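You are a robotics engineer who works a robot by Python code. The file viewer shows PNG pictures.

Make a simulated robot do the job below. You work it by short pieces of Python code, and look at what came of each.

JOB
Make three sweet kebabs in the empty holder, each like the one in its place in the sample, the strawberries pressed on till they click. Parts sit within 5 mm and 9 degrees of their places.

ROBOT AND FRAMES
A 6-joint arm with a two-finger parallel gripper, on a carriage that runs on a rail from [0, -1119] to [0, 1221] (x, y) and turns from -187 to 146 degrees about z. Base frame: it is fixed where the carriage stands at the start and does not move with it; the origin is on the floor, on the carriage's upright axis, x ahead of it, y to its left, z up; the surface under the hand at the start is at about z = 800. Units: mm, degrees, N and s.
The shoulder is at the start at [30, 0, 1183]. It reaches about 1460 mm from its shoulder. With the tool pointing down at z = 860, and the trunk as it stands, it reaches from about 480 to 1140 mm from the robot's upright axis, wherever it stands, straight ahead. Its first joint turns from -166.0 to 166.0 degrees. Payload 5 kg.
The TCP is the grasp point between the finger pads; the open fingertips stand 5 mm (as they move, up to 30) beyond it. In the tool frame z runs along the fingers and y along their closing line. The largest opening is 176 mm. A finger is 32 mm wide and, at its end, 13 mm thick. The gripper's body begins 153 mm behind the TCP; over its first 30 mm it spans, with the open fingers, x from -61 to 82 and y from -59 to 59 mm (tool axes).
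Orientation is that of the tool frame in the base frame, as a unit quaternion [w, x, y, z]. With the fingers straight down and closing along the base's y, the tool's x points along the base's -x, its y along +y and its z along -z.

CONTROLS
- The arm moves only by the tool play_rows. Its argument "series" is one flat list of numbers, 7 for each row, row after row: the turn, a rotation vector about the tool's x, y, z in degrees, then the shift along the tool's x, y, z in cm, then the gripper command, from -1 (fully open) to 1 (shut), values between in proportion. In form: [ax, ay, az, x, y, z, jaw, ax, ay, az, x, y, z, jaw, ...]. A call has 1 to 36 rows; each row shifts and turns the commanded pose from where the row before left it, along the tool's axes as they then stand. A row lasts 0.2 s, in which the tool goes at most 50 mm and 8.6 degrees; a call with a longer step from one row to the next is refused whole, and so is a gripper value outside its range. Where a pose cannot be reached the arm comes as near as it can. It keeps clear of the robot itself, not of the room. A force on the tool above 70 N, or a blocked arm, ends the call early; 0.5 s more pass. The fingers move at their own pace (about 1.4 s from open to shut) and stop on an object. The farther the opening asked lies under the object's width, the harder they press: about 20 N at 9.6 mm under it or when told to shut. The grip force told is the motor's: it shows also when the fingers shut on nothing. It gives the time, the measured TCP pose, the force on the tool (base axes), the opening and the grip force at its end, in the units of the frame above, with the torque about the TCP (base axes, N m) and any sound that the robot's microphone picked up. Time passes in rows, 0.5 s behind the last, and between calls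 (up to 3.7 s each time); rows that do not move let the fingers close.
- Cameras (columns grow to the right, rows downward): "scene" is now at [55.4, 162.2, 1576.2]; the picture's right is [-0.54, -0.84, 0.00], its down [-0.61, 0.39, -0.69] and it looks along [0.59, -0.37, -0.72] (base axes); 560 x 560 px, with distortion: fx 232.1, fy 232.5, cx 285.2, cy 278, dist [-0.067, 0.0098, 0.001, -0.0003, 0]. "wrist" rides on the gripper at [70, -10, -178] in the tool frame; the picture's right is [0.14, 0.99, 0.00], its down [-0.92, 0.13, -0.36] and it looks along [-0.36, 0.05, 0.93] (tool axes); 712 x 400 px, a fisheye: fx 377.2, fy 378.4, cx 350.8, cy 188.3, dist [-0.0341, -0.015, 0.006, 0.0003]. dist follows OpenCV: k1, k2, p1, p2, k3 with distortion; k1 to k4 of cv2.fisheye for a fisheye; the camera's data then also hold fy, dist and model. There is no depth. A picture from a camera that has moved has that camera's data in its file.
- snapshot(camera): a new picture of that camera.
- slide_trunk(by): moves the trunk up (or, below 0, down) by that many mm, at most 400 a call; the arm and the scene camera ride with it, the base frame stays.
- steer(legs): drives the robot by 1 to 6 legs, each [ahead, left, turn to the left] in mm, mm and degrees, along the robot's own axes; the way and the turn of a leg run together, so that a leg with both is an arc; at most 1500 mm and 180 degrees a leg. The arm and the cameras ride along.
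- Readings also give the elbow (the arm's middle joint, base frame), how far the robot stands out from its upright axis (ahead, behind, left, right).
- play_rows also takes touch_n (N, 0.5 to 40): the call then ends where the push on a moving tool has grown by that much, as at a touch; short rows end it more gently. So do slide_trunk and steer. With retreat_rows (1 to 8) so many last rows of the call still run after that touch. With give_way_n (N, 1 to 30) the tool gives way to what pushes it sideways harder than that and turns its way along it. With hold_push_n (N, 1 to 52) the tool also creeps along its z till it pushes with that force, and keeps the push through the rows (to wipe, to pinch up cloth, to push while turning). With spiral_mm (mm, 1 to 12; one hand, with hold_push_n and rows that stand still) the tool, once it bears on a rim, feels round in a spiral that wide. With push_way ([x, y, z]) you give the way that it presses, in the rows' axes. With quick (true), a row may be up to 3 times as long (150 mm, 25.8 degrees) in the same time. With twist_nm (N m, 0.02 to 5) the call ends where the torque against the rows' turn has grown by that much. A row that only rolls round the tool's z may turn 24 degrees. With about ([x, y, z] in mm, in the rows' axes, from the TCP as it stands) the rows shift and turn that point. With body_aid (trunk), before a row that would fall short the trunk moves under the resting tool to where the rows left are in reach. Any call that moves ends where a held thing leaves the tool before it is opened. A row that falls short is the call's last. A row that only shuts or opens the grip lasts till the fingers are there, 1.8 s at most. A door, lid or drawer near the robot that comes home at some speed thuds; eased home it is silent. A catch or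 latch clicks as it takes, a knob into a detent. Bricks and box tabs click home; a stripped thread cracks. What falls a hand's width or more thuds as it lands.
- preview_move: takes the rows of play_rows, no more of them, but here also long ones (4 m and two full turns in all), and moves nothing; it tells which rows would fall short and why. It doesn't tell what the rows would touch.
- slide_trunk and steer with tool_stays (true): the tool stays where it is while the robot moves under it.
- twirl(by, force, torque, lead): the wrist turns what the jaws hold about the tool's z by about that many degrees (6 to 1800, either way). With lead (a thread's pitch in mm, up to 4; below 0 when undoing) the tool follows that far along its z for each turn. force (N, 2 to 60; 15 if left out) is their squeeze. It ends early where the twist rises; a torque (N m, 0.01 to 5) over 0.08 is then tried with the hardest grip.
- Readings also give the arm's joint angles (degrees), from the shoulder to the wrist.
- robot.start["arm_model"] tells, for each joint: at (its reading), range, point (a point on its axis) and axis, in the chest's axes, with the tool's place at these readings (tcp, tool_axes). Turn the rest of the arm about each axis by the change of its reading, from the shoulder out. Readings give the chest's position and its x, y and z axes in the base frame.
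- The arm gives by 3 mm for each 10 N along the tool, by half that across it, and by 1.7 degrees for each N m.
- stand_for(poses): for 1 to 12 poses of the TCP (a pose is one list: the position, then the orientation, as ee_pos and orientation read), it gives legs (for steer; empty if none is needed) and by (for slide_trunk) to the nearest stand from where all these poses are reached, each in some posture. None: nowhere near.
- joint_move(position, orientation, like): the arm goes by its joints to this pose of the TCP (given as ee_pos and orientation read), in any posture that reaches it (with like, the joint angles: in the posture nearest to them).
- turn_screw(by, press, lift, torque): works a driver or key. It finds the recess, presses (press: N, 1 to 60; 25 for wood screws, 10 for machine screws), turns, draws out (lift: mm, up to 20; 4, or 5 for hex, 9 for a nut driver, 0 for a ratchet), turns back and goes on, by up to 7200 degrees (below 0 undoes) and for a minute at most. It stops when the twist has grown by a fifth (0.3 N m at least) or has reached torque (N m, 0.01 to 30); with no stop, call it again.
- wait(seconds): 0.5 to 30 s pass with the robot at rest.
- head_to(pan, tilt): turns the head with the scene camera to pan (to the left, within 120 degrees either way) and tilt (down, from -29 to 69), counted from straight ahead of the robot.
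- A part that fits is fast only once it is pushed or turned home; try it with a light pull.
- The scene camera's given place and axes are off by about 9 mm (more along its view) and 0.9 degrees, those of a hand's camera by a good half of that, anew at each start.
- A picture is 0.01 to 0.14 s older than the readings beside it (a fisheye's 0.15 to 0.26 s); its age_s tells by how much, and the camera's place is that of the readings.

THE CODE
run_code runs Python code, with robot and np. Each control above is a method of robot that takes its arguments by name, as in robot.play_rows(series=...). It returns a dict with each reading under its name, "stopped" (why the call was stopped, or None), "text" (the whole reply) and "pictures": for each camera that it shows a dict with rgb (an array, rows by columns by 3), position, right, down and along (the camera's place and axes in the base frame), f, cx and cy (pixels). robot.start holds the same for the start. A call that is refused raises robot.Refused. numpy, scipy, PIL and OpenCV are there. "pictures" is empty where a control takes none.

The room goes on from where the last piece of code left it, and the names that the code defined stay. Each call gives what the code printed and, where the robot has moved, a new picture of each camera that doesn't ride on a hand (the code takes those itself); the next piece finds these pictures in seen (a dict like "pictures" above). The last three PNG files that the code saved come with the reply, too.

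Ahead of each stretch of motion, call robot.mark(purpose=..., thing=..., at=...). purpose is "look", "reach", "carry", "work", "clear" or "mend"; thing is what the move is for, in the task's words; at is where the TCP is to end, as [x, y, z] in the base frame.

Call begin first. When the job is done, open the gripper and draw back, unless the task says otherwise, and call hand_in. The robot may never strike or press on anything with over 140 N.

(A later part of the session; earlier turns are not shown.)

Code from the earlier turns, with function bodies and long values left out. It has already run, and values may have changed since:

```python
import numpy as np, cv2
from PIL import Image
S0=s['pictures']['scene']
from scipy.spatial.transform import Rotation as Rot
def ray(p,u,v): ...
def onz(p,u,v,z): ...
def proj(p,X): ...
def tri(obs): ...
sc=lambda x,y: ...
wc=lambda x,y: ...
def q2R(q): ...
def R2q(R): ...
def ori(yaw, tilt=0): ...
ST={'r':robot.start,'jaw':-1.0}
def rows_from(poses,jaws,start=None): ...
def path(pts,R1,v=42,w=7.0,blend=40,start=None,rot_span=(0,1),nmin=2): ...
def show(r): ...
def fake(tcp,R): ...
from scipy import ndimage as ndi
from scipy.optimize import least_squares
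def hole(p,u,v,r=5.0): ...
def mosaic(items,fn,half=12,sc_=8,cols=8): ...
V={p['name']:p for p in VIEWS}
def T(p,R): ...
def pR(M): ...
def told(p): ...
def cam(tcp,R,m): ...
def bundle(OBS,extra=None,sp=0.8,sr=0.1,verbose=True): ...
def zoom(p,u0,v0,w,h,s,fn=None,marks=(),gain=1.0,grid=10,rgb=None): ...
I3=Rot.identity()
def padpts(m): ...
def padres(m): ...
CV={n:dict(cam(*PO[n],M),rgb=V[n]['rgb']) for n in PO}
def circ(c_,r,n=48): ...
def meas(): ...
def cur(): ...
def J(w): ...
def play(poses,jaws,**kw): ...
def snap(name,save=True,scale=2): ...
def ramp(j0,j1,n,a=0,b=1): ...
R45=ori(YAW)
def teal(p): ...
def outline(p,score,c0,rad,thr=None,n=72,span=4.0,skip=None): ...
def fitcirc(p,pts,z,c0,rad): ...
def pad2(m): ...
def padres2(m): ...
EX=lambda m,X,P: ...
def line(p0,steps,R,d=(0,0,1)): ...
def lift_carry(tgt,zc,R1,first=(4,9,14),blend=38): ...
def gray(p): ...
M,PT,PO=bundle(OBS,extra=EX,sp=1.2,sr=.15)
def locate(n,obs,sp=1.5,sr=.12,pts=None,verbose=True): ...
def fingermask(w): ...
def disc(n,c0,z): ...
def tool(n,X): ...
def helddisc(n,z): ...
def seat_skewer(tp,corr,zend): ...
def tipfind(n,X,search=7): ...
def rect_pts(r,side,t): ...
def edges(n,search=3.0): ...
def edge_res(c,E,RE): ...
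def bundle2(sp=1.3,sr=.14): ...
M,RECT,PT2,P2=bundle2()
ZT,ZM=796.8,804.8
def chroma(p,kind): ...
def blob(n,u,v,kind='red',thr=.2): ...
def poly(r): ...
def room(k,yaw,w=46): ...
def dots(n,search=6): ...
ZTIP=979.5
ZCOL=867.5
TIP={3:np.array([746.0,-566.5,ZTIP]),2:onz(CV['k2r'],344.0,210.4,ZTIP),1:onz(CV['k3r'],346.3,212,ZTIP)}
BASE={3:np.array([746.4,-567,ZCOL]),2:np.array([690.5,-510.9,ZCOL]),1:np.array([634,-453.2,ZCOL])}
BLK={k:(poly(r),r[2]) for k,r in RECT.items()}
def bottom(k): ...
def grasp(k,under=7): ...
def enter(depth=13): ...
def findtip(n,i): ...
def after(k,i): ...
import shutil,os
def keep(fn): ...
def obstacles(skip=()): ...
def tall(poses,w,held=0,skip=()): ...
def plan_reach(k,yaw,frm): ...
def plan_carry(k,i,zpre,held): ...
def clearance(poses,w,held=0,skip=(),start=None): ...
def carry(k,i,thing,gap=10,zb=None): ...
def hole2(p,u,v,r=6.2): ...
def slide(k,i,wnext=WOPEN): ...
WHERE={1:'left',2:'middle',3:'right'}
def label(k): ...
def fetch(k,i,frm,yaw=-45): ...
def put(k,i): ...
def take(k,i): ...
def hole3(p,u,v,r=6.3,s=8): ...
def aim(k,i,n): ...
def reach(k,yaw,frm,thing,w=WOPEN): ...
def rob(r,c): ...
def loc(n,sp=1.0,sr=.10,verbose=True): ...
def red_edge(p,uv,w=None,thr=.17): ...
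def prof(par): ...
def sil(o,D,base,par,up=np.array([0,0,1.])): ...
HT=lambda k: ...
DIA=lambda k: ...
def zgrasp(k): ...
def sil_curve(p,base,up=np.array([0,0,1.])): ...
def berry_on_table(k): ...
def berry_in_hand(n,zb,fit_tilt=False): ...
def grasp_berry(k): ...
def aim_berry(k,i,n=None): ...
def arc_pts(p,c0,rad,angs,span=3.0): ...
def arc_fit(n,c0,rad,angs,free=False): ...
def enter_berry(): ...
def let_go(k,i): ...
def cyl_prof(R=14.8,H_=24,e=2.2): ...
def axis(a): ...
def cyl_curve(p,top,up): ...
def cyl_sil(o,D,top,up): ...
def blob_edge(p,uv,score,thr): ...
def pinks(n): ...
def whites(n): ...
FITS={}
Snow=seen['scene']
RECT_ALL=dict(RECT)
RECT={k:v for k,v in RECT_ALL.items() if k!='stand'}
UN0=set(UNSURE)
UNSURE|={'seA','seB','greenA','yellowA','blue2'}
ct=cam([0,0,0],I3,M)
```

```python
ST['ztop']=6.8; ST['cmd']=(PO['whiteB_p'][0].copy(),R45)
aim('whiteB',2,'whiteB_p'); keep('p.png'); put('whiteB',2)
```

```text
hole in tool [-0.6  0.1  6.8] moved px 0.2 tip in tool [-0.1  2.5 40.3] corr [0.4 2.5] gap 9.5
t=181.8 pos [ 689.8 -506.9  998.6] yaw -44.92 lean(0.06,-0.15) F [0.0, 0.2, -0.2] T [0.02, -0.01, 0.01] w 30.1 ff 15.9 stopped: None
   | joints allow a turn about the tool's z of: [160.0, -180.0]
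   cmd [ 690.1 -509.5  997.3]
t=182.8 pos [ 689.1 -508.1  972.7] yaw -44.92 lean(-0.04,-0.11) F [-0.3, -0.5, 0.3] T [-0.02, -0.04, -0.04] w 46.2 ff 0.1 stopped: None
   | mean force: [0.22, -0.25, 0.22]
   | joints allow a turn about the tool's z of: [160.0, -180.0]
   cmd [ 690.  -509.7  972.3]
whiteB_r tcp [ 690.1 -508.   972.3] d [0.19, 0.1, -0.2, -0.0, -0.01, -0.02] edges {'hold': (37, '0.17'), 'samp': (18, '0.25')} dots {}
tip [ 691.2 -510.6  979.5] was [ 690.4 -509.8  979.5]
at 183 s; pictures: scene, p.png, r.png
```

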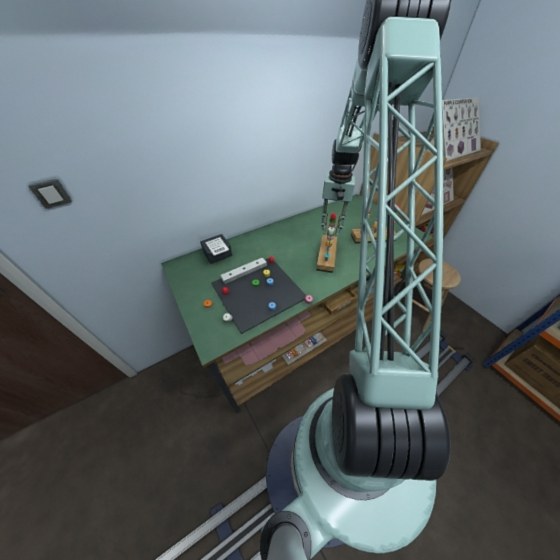

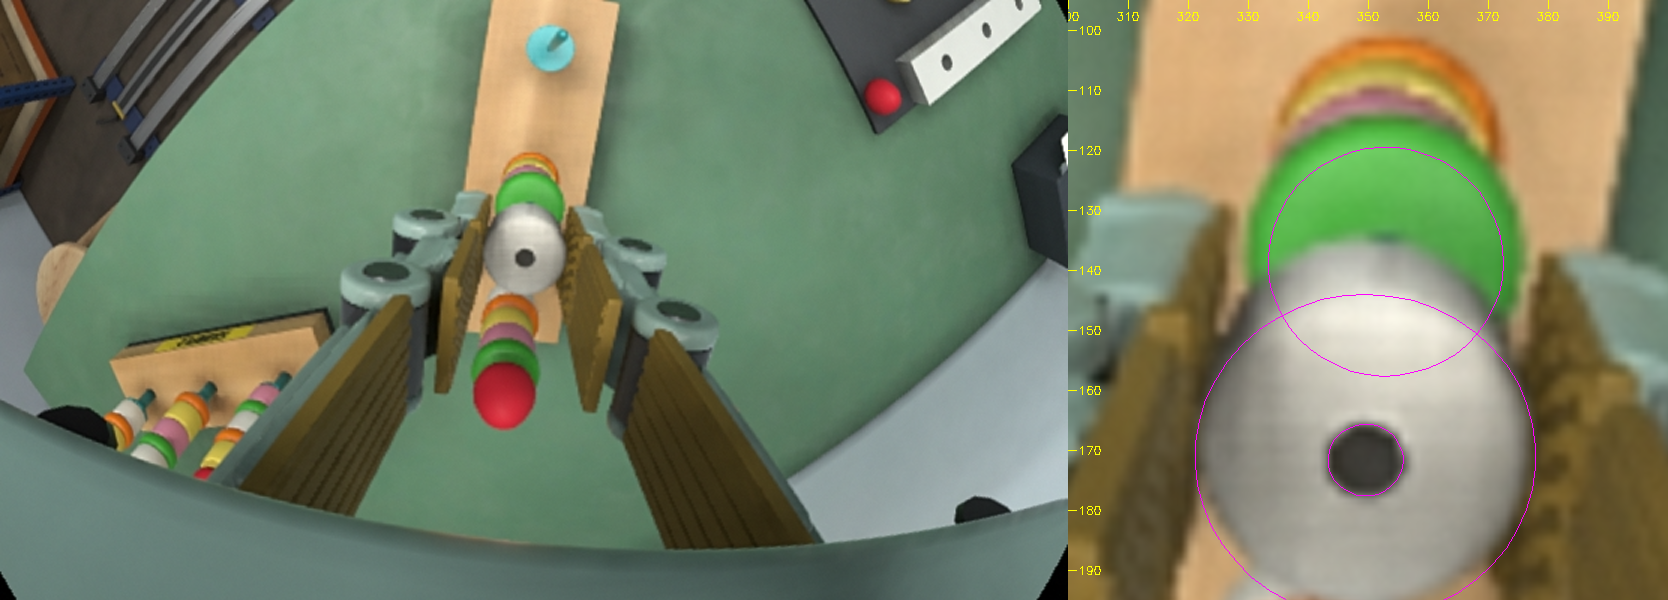

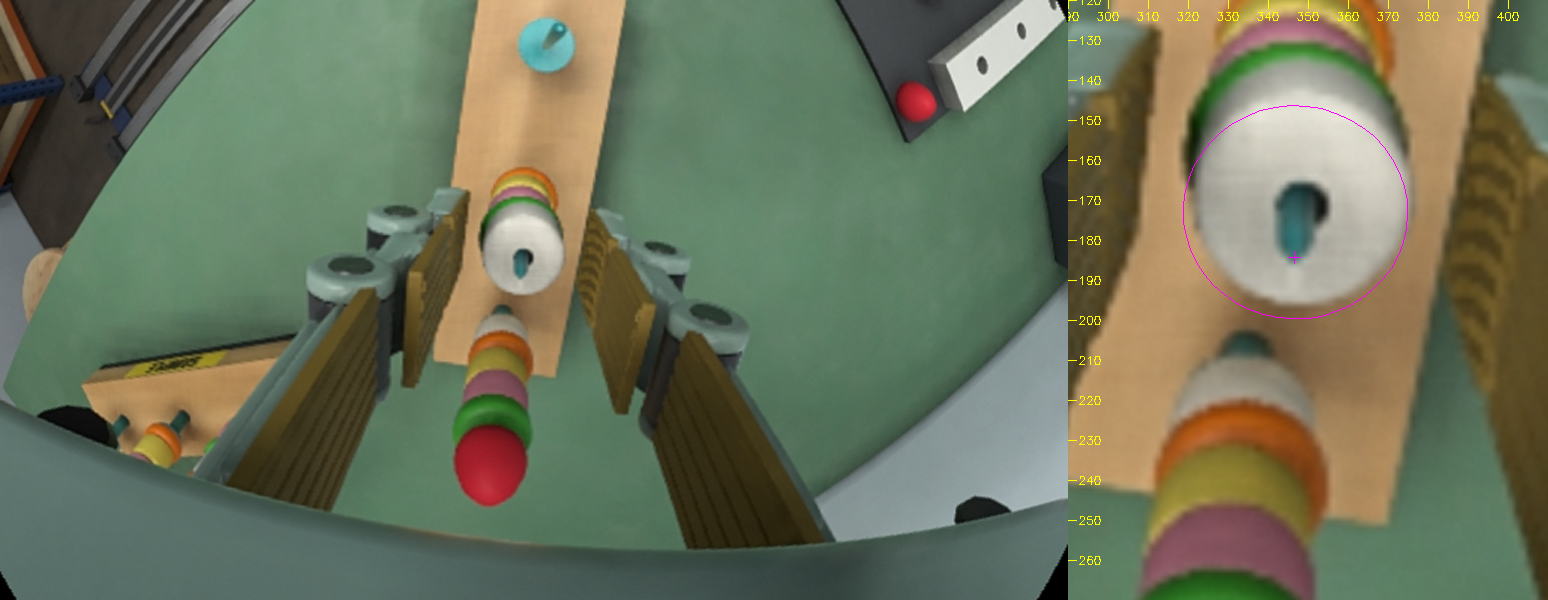

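```python
TIP[2]=np.array([690.8,-510.2,ZTIP])
def loc(n,sp=np.array([1.0,1.0,0.35]),sr=.10,verbose=True):
    p0,R0=told(V[n]); po=lambda x:(p0+x[:3],Rot.from_rotvec(x[3:],degrees=True)*R0); x=np.zeros(6); CV[n]=dict(cam(p0,R0,M),rgb=V[n]['rgb'])
    for it,search in enumerate((5,2.5)):
        o=dots(n,search=(6,3)[it]); E=edges(n,search); X=np.array([PT[k] for k in o]).reshape(-1,3); U=np.array(list(o.values())).reshape(-1,2)
        def f(x,c_):
            c=cam(*po(x),M); return np.r_[x[:3]/sp,x[3:]/sr,rob(np.r_[((proj(c,X)-U)/.4).ravel() if len(o) else [],edge_res(c,E,RECT)/1.0],c_)]
        for c_ in ((8,2) if it==0 else (1.2,)): x=least_squares(f,x,args=(c_,)).x
        PO[n]=po(x); CV[n]=dict(cam(*PO[n],M),rgb=V[n]['rgb'])
    ed=np.linalg.norm(proj(CV[n],X)-U,axis=1) if len(o) else []
    if verbose: print(n,'tcp',PO[n][0],'d',np.round(x,2).tolist(),'edges',{k:(len(v),'%.2f'%np.median(np.abs(edge_res(CV[n],{k:v},RECT)))) for k,v in E.items()},'dots',{k:round(float(a),1) for k,a in zip(o,ed)})
    assert abs(x[2])<2.5
    return PO[n]
def standfit(n):
    global RECT
    old=RECT; r=RECT_ALL['stand'].copy()
    for it,search in enumerate((7,4,2.5)):
        RECT={'stand':r}; E=edges(n,search)
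        mk=lambda x:np.r_[x[0],x[1],r[2],x[2],r[4],r[5]]
        s=least_squares(lambda x:edge_res(CV[n],E,{'stand':mk(x)}),r[[0,1,3]],loss='soft_l1',f_scale=.3); r=mk(s.x)
    RECT=old; return r[[0,1,3]],len(s.fun),np.median(np.abs(s.fun))
res={}
for n in('greenC_p','greenC_r','pinkC_p','whiteB_p','whiteB_r'):
    loc(n,verbose=False); res[n]=standfit(n); print(n,np.round(res[n][0],2).tolist(),res[n][1:])
dS=np.mean([res[n][0] for n in('whiteB_p','whiteB_r')],0)-np.mean([res[n][0] for n in('greenC_p','greenC_r','pinkC_p')],0); print(np.round(dS,2).tolist())
```

```text
greenC_p [798.4, -100.14, 90.09] (49, np.float64(0.04332024912441847))
greenC_r [799.59, -99.27, 89.91] (39, np.float64(0.037487457272541665))
pinkC_p [798.99, -101.47, 90.07] (49, np.float64(0.05659153014161278))
whiteB_p [803.24, -98.16, 90.52] (50, np.float64(0.049342226360045274))
whiteB_r [804.15, -96.36, 90.37] (43, np.float64(0.03324640533629224))
[4.7, 3.03, 0.42]
at 183 s; pictures: none, as the robot has not moved
```

```python
c_s=RECT_ALL['stand'][:2].copy(); th=np.radians(dS[2]); Rz=np.array([[np.cos(th),-np.sin(th)],[np.sin(th),np.cos(th)]])
for k in('greenA','yellowA','blue1','blue2','redA','redB','seA','seB','seC'):
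    PT[k]=PT[k].copy(); PT[k][:2]=c_s+dS[:2]+Rz@(PT[k][:2]-c_s)
PT['pinkB'][:2]+=[3,.5]
RECT_ALL['stand']=RECT_ALL['stand']+np.r_[dS[:2],0,dS[2],0,0]; RECT=dict(RECT_ALL); BLK['stand']=(poly(RECT['stand']),RECT['stand'][2]); UNSURE=set(UN0)
tp,tR=loc('whiteB_r'); ST['cmd']=(tp.copy(),R45); print(PT['redB'],room('redB',-88))
reach('redB',-88,2,'strawberry for the middle kebab'); os.remove('v.png'); berry_on_table('redB')
```

```text
whiteB_r tcp [ 690.1 -507.8  972.3] d [0.18, 0.24, -0.17, -0.05, 0.01, -0.01] edges {'hold': (37, '0.16'), 'samp': (19, '0.42'), 'stand': (43, '0.03')} dots {'seA': 0.1, 'seB': 0.2}
[ 798.9 -242.8  816.4] (18.99310757995257, 'stand')
rows 15 clear (18.9, 'rod2')
t=186.5 pos [ 796.6 -241.7  850.8] yaw -88.06 lean(-0.16,-0.16) F [0.3, 0.1, -0.4] T [-0.03, -0.01, 0.02] w 46.2 ff 0.1 stopped: None
   | joints allow a turn about the tool's z of: [100.0, -240.0]
   cmd [ 798.9 -242.8  850.6]
redB_g tcp [ 798.6 -241.4  850.9] d [0.38, 0.44, 0.34, 0.03, 0.0, -0.04] edges {'stand': (27, '0.30')} dots {'yellowA': 1.1, 'seA': 0.9}
berry [ 799.2 -242.6  804.8] map [ 798.9 -242.8] tool [-1.1  0.7 46.1] 72 0.11159094335843539
at 186 s; pictures: scene, g.png
```

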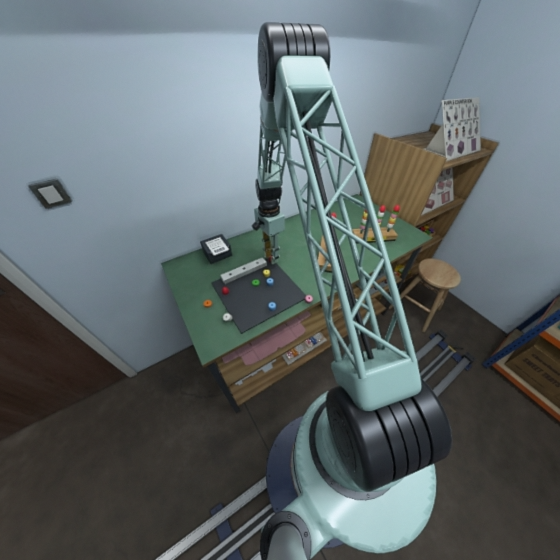

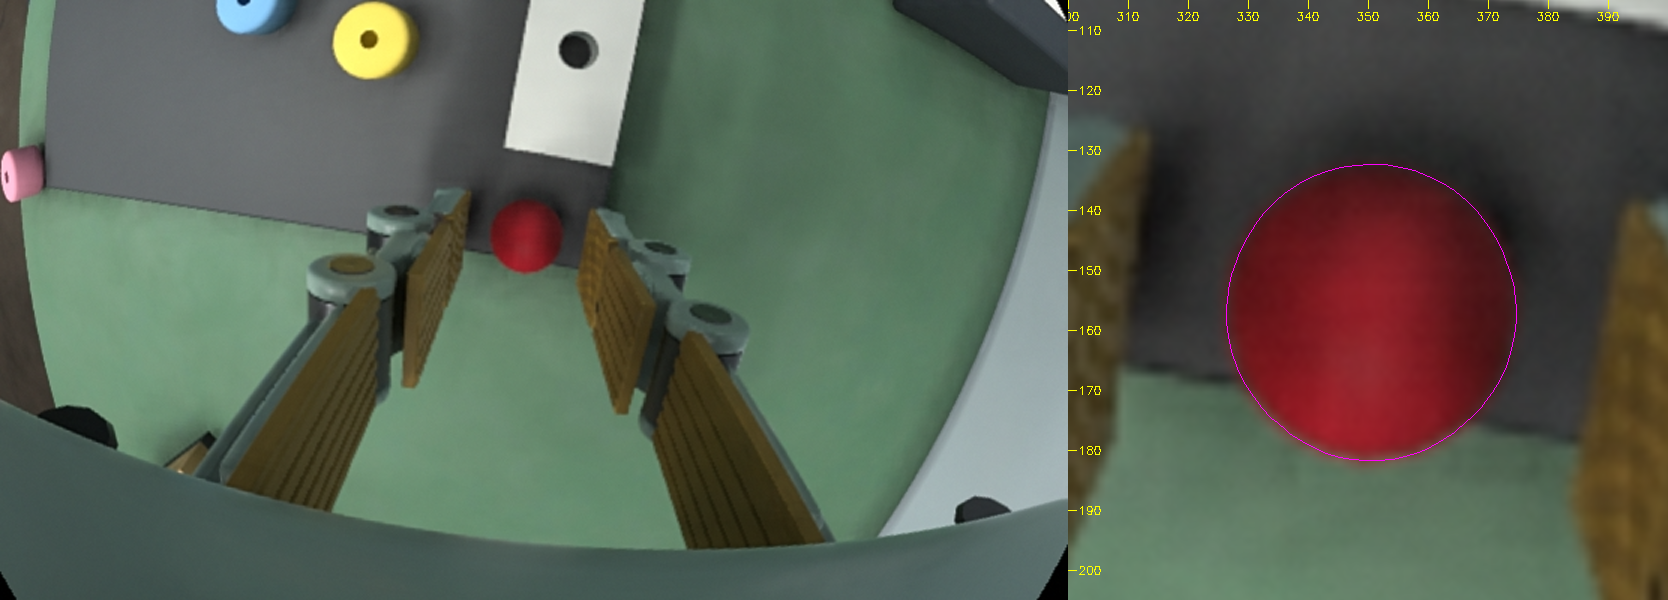

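```python
r=grasp_berry('redB'); assert 24<r['width']<31 and r['finger_force']>12
carry('redB',2,'strawberry onto the middle skewer',gap=8,zb=ST['zb']); aim_berry('redB',2)
def ring_check(n0,n1,i,zc,rad0):
    c0=np.r_[TIP[i][:2],zc]; an=np.arange(-30,61,4)
    xr,e,pr=arc_fit(n0,c0,rad0,np.arange(0,360,5),free=True); xr2,e2,_=arc_fit(n0,c0,xr[2],an); xp,e3,pp=arc_fit(n1,c0,xr[2],an)
    d=R45.inv().apply(np.r_[xp[:2]-xr2[:2],0])[:2]; print('ring',xr,'shift in tool',d,np.round([e,e2,e3],2).tolist()); return d
```

```text
t=188.0 pos [ 798.8 -241.7  836.4] yaw -88.06 lean(-0.08,-0.24) F [-1.0, -0.5, 1.4] T [-0.01, 0.02, 0.02] w 28.1 ff 19.3 stopped: None
   | joints allow a turn about the tool's z of: [100.0, -240.0]
   cmd [ 799.2 -242.6  837.6]
base in tool [-0.7 -0.2 32.2] 0.0694881019371236
rows 14 clear (8.0, 'rod2')
t=191.2 pos [ 688.3 -512.5 1019.8] yaw -45.28 lean(-0.11,0.04) F [0.4, 0.5, -0.4] T [-0.02, 0.03, -0.01] w 28.1 ff 19.6 stopped: None
   | joints allow a turn about the tool's z of: [160.0, -180.0]
   cmd [ 690.8 -510.2 1019.7]
redB_p tcp [ 690.8 -513.  1020.7] d [1.7, -0.31, 0.88, 0.13, -0.12, -0.12] edges {'hold': (33, '0.33'), 'samp': (26, '0.74'), 'stand': (48, '0.35')} dots {'seA': 3.9, 'seB': 3.8}
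base in tool [-0.9 -0.5 32.2] fit 0.33 moved 0.4 tip in tool [ 1.9  1.9 41.2] corr [2.8 2.4] gap 9.0
at 191 s; pictures: scene, c.png, p.png
```

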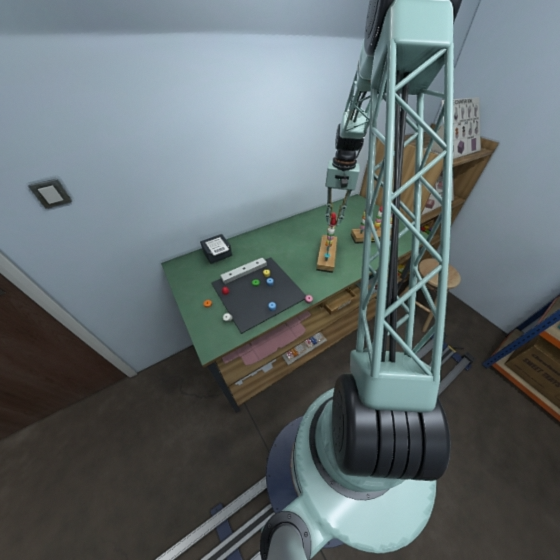

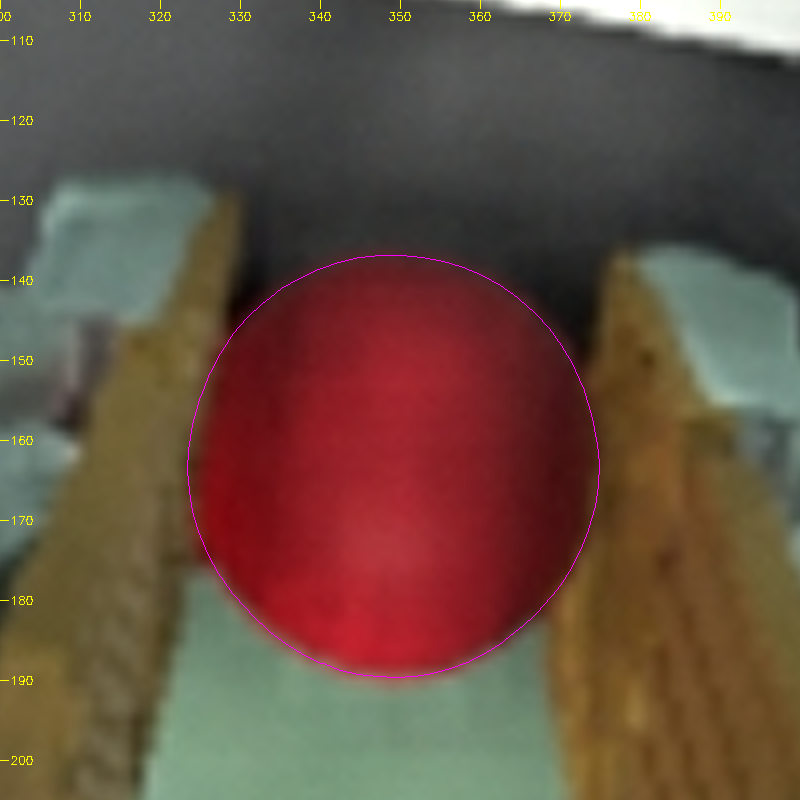

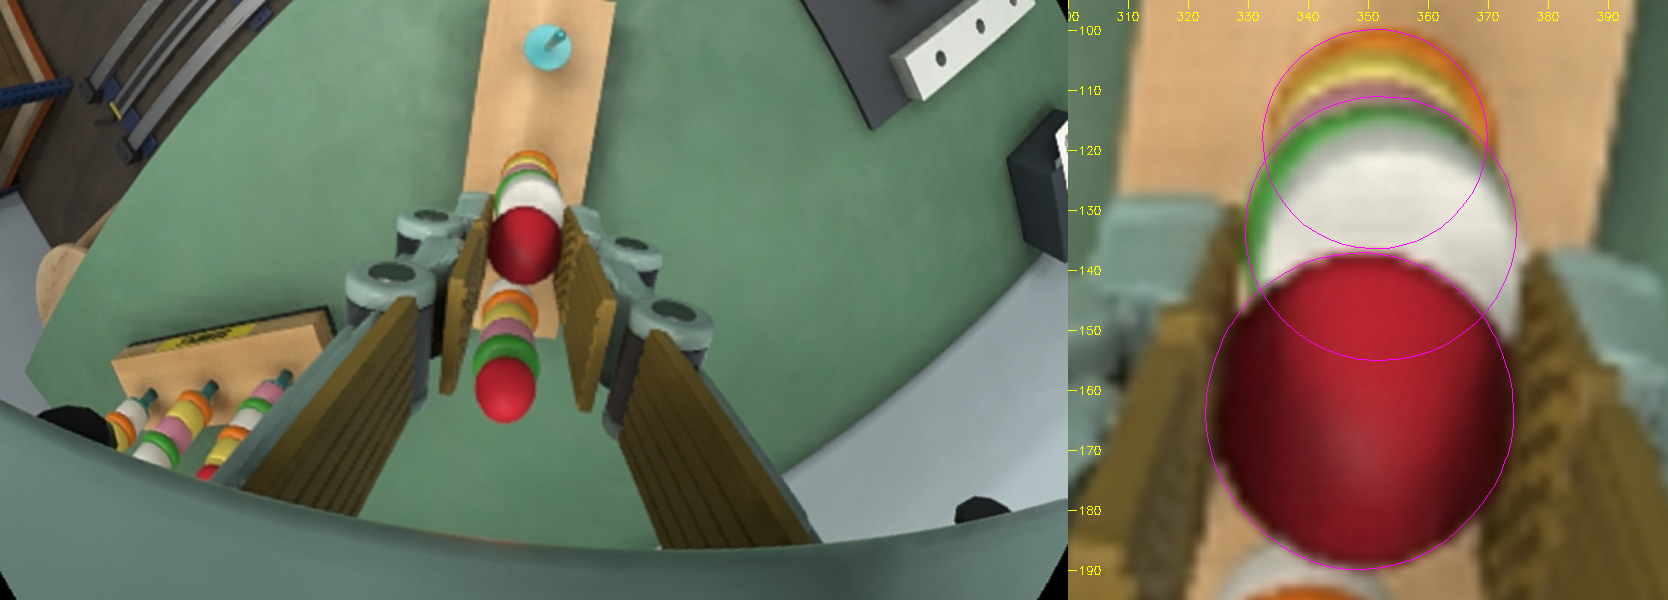

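```python
def nomat():
    global RECT,UNSURE
    RECT={k:v for k,v in RECT_ALL.items() if k!='stand'}; UNSURE=UN0|{'seA','seB','greenA','yellowA','blue2'}
nomat(); ST['zb']=31.6; ST['hc']=berry_in_hand('redB_c',ST['zb'])[0]
tp,tR=loc('redB_p'); ST['cmd']=(tp.copy(),R45); print(standfit('redB_p')); loc('whiteB_r')
aim_berry('redB',2); d=ring_check('whiteB_r','redB_p',2,933.5,17.2)
print([disc(n,BASE[1],ZCOL)[0] for n in('whiteB_r','redB_p')], ST['hc'])
zoom(V['whiteB_r'],330,160,36,32,20,'a.png',marks=[proj(CV['whiteB_r'],TIP[2])])
```

```text
redB_p tcp [ 690.7 -512.3 1020.2] d [1.62, 0.41, 0.35, -0.05, -0.04, -0.07] edges {'hold': (32, '0.55'), 'samp': (26, '0.45')} dots {}
(array([ 801.9, -104.3,   90.8]), 48, np.float64(0.23114173379941233))
whiteB_r tcp [ 690.1 -507.9  972.4] d [0.15, 0.13, -0.04, 0.0, -0.01, -0.02] edges {'hold': (37, '0.16'), 'samp': (18, '0.27')} dots {}
base in tool [-0.4  0.6 31.6] fit 0.38 moved 0.8 tip in tool [ 1.4  1.6 40.7] corr [1.8 1. ] gap 9.1
ring [ 691.4 -511.    17.3] shift in tool [-0.2  0.5] [0.3, 0.13, 0.93]
[array([ 633.9, -453.2,  867.5]), array([ 635.4, -454.5,  867.5])] [-0.5 -0.2 31.6]
at 191 s; pictures: p.png, a.png
```

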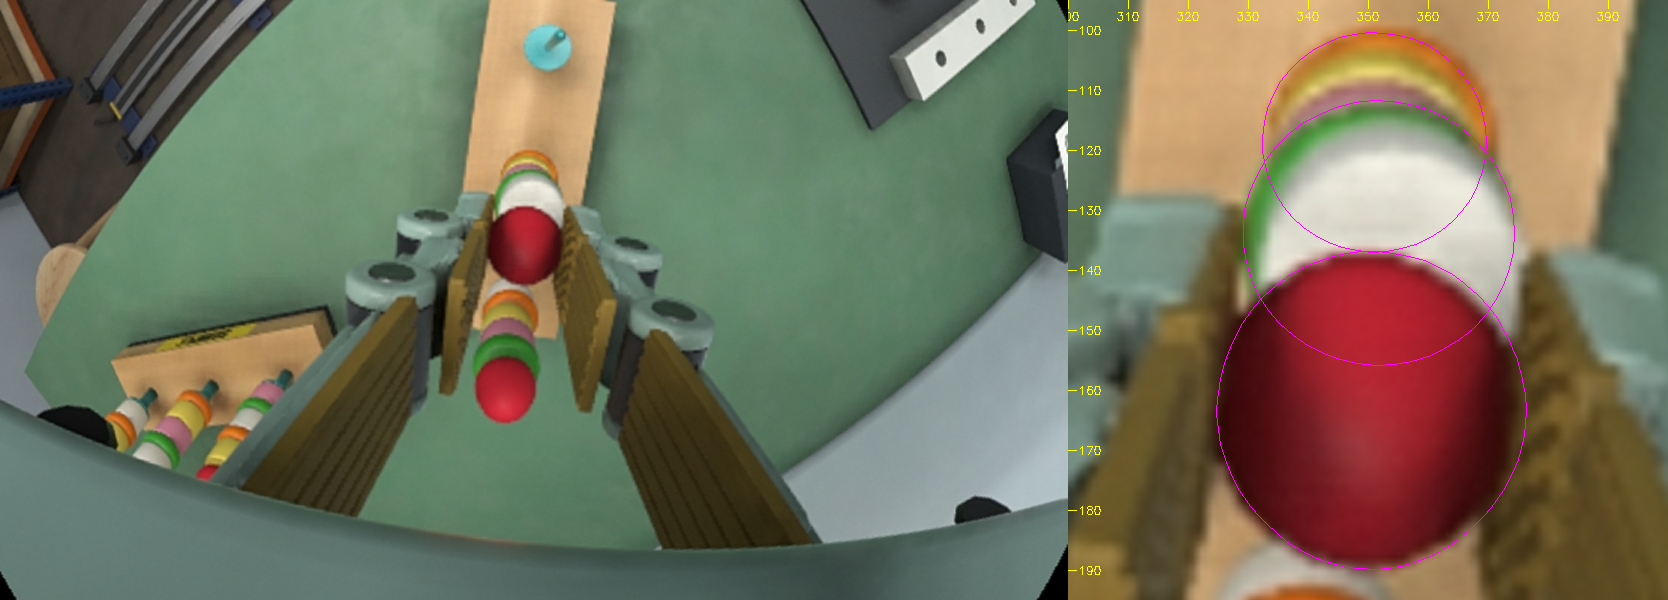

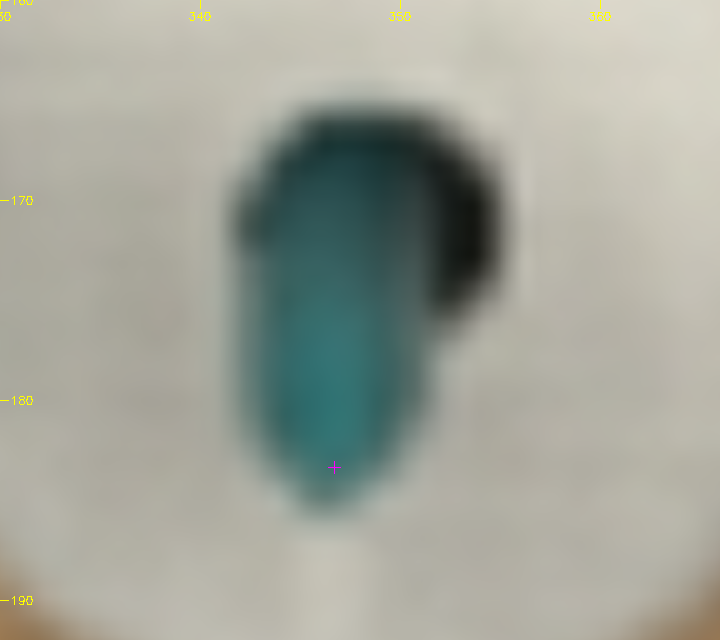

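```python
snap('redB_q',save=False); print(np.abs(V['redB_q']['rgb'].astype(float)-V['redB_p']['rgb']).mean(),told(V['redB_q'])[0],np.round((told(V['redB_q'])[1]*R45.inv()).as_rotvec(degrees=True),2).tolist())
for sr in(.1,.25):
  for n in('redB_p','redB_q'):
    loc(n,sp=np.array([2,2,.5]),sr=sr); print(disc(n,BASE[1],ZCOL)[0],standfit(n),tool(n,TIP[2]))
n='redB_q'; E=edges(n,3); mk=[]
for name,r in RECT.items():
    for sd in range(4): mk.append(proj(CV[n],rect_pts(r,np.full(20,sd),np.linspace(-1,1,20))[0]))
zoom(V[n],60,0,370,300,4,'a.png',marks=mk)
```

```text
4.106774344569288 [ 689.1 -512.7 1019.8] [0.06, 0.05, -0.22]
redB_p tcp [ 690.9 -512.3 1020.4] d [1.8, 0.36, 0.6, -0.03, -0.01, -0.09] edges {'hold': (32, '0.48'), 'samp': (27, '0.37')} dots {}
[ 635.5 -454.4  867.5] (array([ 802.2, -104.1,   90.7]), 48, np.float64(0.22715929235726479)) [ 1.5  1.5 40.9]
redB_q tcp [ 690.9 -512.4 1020.4] d [1.85, 0.31, 0.6, -0.03, -0.01, -0.09] edges {'hold': (32, '0.48'), 'samp': (27, '0.38')} dots {}
[ 635.6 -454.5  867.5] (array([ 802.3, -104.2,   90.7]), 48, np.float64(0.22531151779916253)) [ 1.6  1.5 40.9]
redB_p tcp [ 691.1 -512.6 1020.3] d [2.03, 0.1, 0.5, -0.08, -0.05, -0.18] edges {'hold': (33, '0.50'), 'samp': (27, '0.28')} dots {}
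[ 635.9 -454.7  867.5] (array([ 803.1, -104.9,   90.7]), 48, np.float64(0.2301133218564378)) [ 1.9  1.5 40.8]
redB_q tcp [ 691.1 -512.6 1020.3] d [2.01, 0.12, 0.49, -0.07, -0.05, -0.18] edges {'hold': (33, '0.49'), 'samp': (27, '0.27')} dots {}
[ 635.8 -454.6  867.5] (array([ 803.1, -104.9,   90.7]), 48, np.float64(0.22988396969786287)) [ 1.9  1.5 40.8]
at 191 s; pictures: a.png
```

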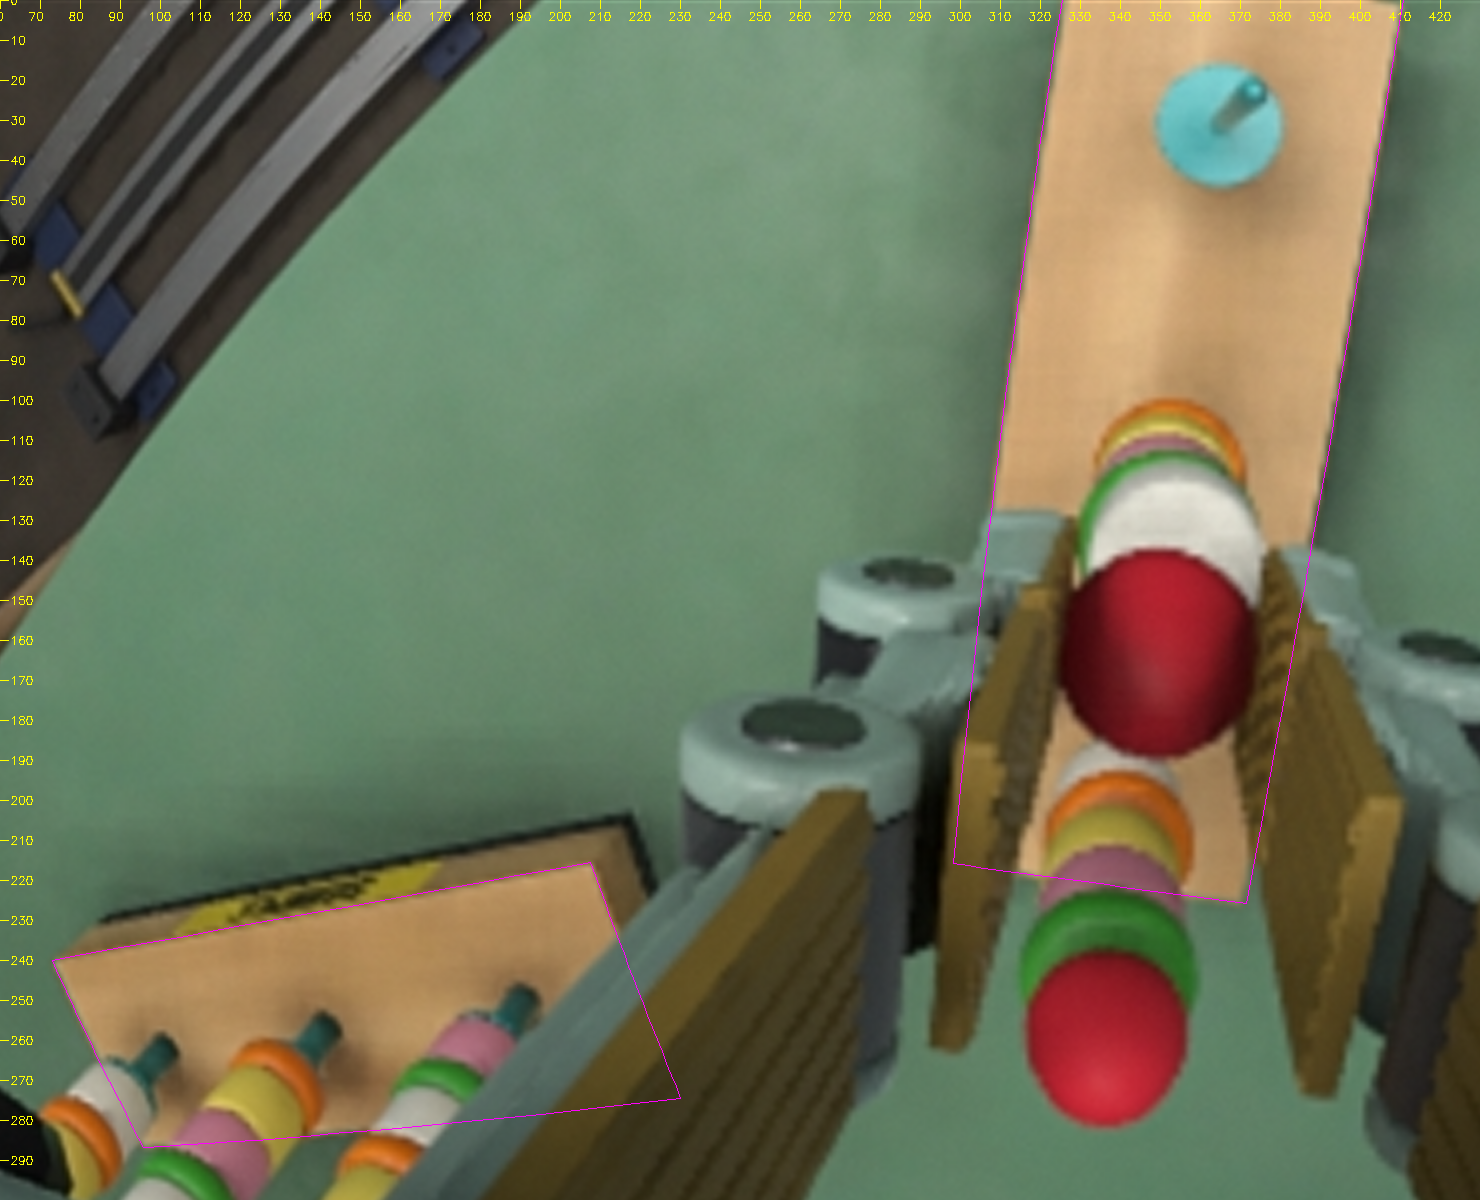

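```python
print([(n,V[n]['age_s']) for n in('greenB_p','whiteB_g','redB_g','redB_p','redB_q','pinkA_g','yellowB_p','greenC_p')])
r=robot.wait(seconds=0.5); ST['r']=r; show(r); snap('redB_s',save=False); tp,tR=loc('redB_s'); ST['cmd']=(tp.copy(),R45)
print(disc('redB_s',BASE[1],ZCOL)[0],standfit('redB_s'),tool('redB_s',TIP[2])); d=ring_check('whiteB_r','redB_s',2,933.5,17.2); aim_berry('redB',2,'redB_s')
```

```text
[('greenB_p', 0.229), ('whiteB_g', 0.244), ('redB_g', 0.24), ('redB_p', 0.22), ('redB_q', 0.22), ('pinkA_g', 0.218), ('yellowB_p', 0.231), ('greenC_p', 0.227)]
t=191.7 pos [ 688.1 -512.8 1019.9] yaw -45.28 lean(-0.11,0.04) F [-1.0, -0.2, -0.4] T [-0.02, -0.02, 0.01] w 28.1 ff 19.4 stopped: None
   | mean force: [-0.07, 0.31, -0.2]
redB_s tcp [ 689.6 -512.9 1019.8] d [0.65, -0.39, 0.16, -0.09, -0.01, -0.0] edges {'hold': (31, '0.16'), 'samp': (27, '0.43')} dots {}
[ 634.2 -453.3  867.5] (array([804.1, -97.2,  90.4]), 48, np.float64(0.03948479003328238)) [ 1.   2.8 40.3]
ring [ 691.4 -511.    17.3] shift in tool [0.2 0.9] [0.3, 0.13, 0.74]
base in tool [-0.7 -0.4 31.6] fit 0.33 moved 0.3 tip in tool [ 1.   2.8 40.3] corr [1.8 3.3] gap 8.7
at 192 s; pictures: scene, p.png
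```

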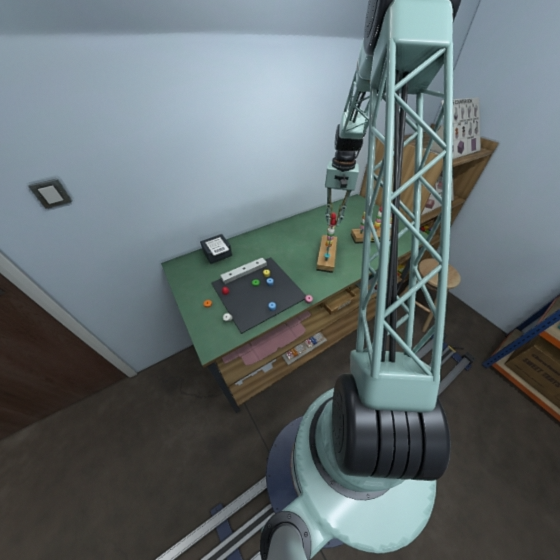

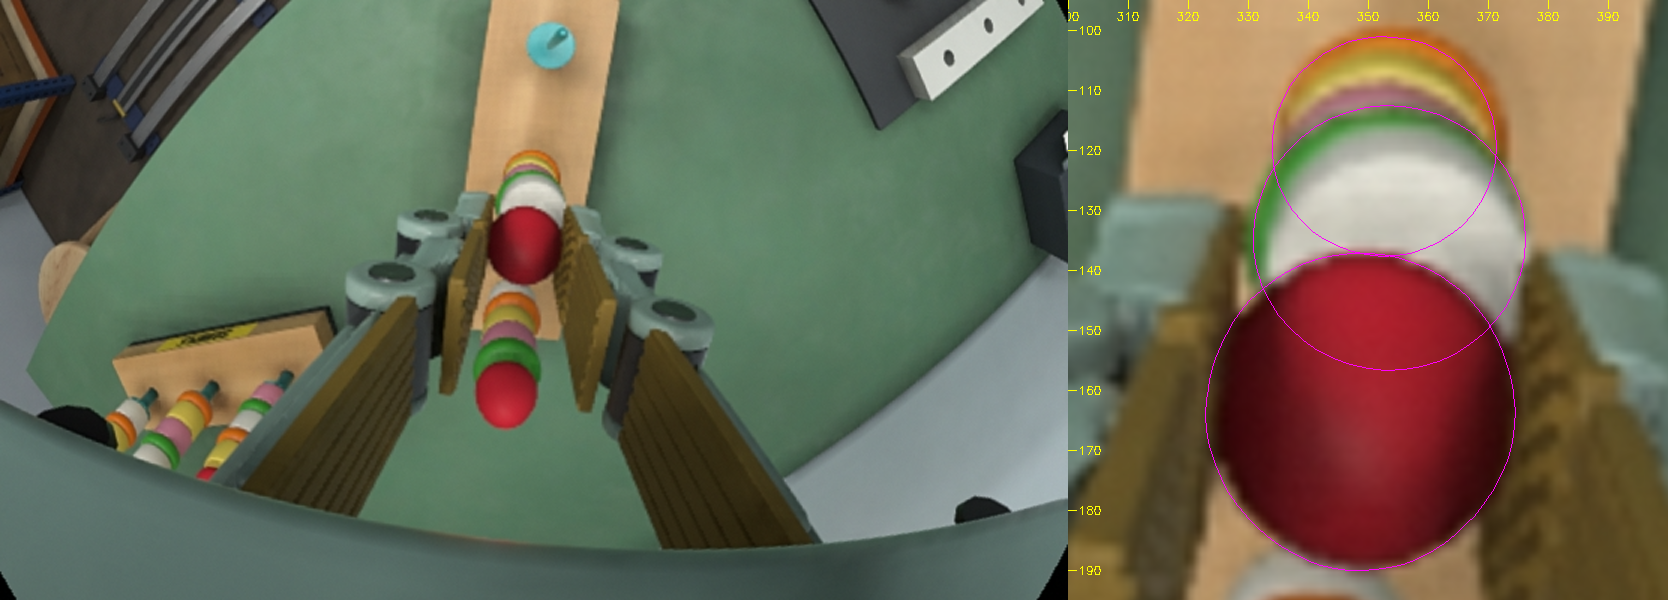

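```python
RECT=dict(RECT_ALL); UNSURE=set(UN0)
ST['corr']=np.array([1.5,3.0]); ST['zb']=32.0; ST['gap']=8.3
def enter_berry():
    p0,R0=cur(); g=p0+R45.apply([*ST['corr'],0]); G=ST['gap']; ST['g']=g
    a=[(p0+(g-p0)*.9-[0,0,(G-2)*.5],R45),(g-[0,0,G-2],R45)]+line(g-[0,0,G-2],[2]*3+[1.5]*7,R45,d=(0,0,-1))
    r=play(a,ST['jaw'],touch_n=4.0); print('base of berry at z %.1f'%(r['ee_pos'][2]-ST['zb'])); return r
r=enter_berry(); snap('redB_e',save=False); loc('redB_e'); aim_berry('redB',2,'redB_e')
```

```text
t=194.6 pos [ 691.9 -509.2 1000.6] yaw -45.28 lean(-0.21,0.09) F [-0.7, -0.8, 0.2] T [-0.04, 0.06, -0.01] w 28.1 ff 20.1 stopped: stopped in row 12: the force on the tool changed by as much as was asked; the commanded pose now lies on the row's line, as far along as the tool got
   | joints allow a turn about the tool's z of: [160.0, -180.0]
   | heard: snap
   | stopped in row 12: the force on the tool changed by as much as was asked; the commanded pose now lies on the row's line, as far along as the tool got
   cmd [ 690.6 -509.7  997. ]
base of berry at z 968.6
redB_e tcp [ 692.6 -509.4 1000.6] d [0.19, -0.47, -0.27, -0.15, 0.03, 0.03] edges {'hold': (30, '0.09'), 'samp': (24, '0.22'), 'stand': (45, '0.06')} dots {'seA': 0.1, 'seB': 0.3}
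base in tool [-0.9 -0.4 32. ] fit 0.41 moved 0.6 tip in tool [ 0.7 -1.8 21.1] corr [ 1.6 -1.3] gap -10.9
at 195 s; pictures: scene, p.png
```

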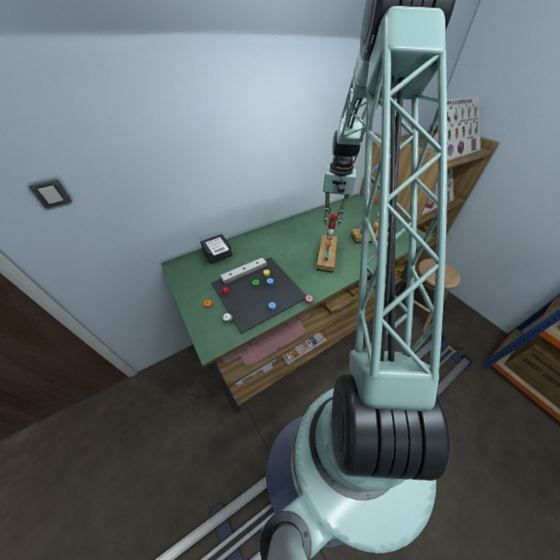

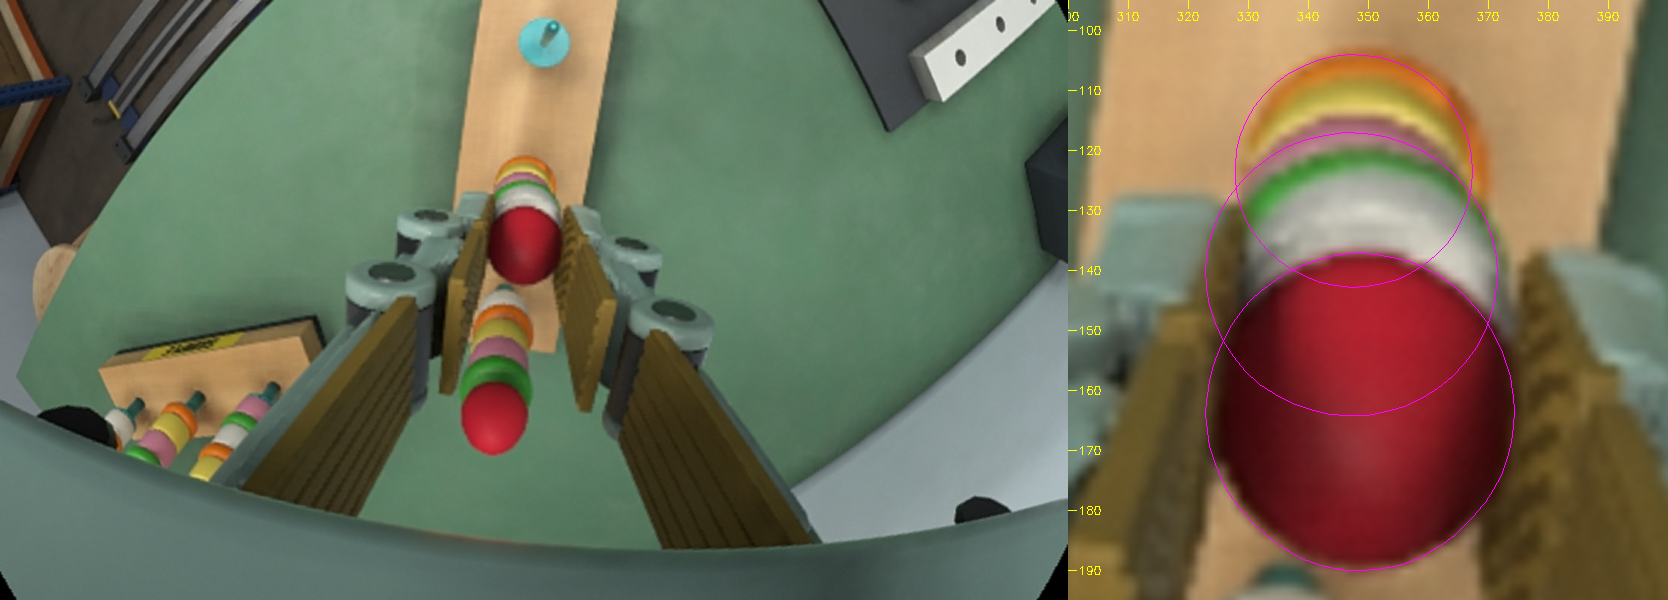

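```python
def pull(k,i,corr=(0,0)):
    robot.mark(purpose='work',thing='strawberry on the %s kebab: light pull'%WHERE[i],at=[float(x) for x in np.r_[BASE[i][:2],1005].round()])
    p0=PO[k+'_e'][0].copy(); ST['cmd']=(p0,R45); c=R45.apply([*corr,0])
    r=play([(p0+(c+[0,0,4.5])*f,R45) for f in(1/3,2/3,1,1,1)],ST['jaw'],touch_n=2.5); snap(k+'_u',save=False); loc(k+'_u')
    Image.fromarray(np.hstack([zoom(V[k+s],310,95,85,100,9) for s in('_e','_u')])).save('a.png'); return r
r=pull('redB',2,(1.0,-1.2))
```

```text
t=195.7 pos [ 689.6 -507.6 1005.3] yaw -45.28 lean(-0.15,-0.06) F [-0.3, -0.5, -0.1] T [-0.08, 0.06, 0.0] w 28.1 ff 19.8 stopped: None
   | mean force: [-0.44, -0.75, -0.84]
   | joints allow a turn about the tool's z of: [160.0, -180.0]
   cmd [ 691.  -509.5 1005.1]
redB_u tcp [ 690.9 -508.5 1005.2] d [0.44, -0.7, 0.29, -0.09, -0.01, 0.05] edges {'hold': (30, '0.16'), 'samp': (25, '0.60'), 'stand': (47, '0.07')} dots {'seA': 0.1, 'seB': 0.2}
at 196 s; pictures: scene, a.png
```

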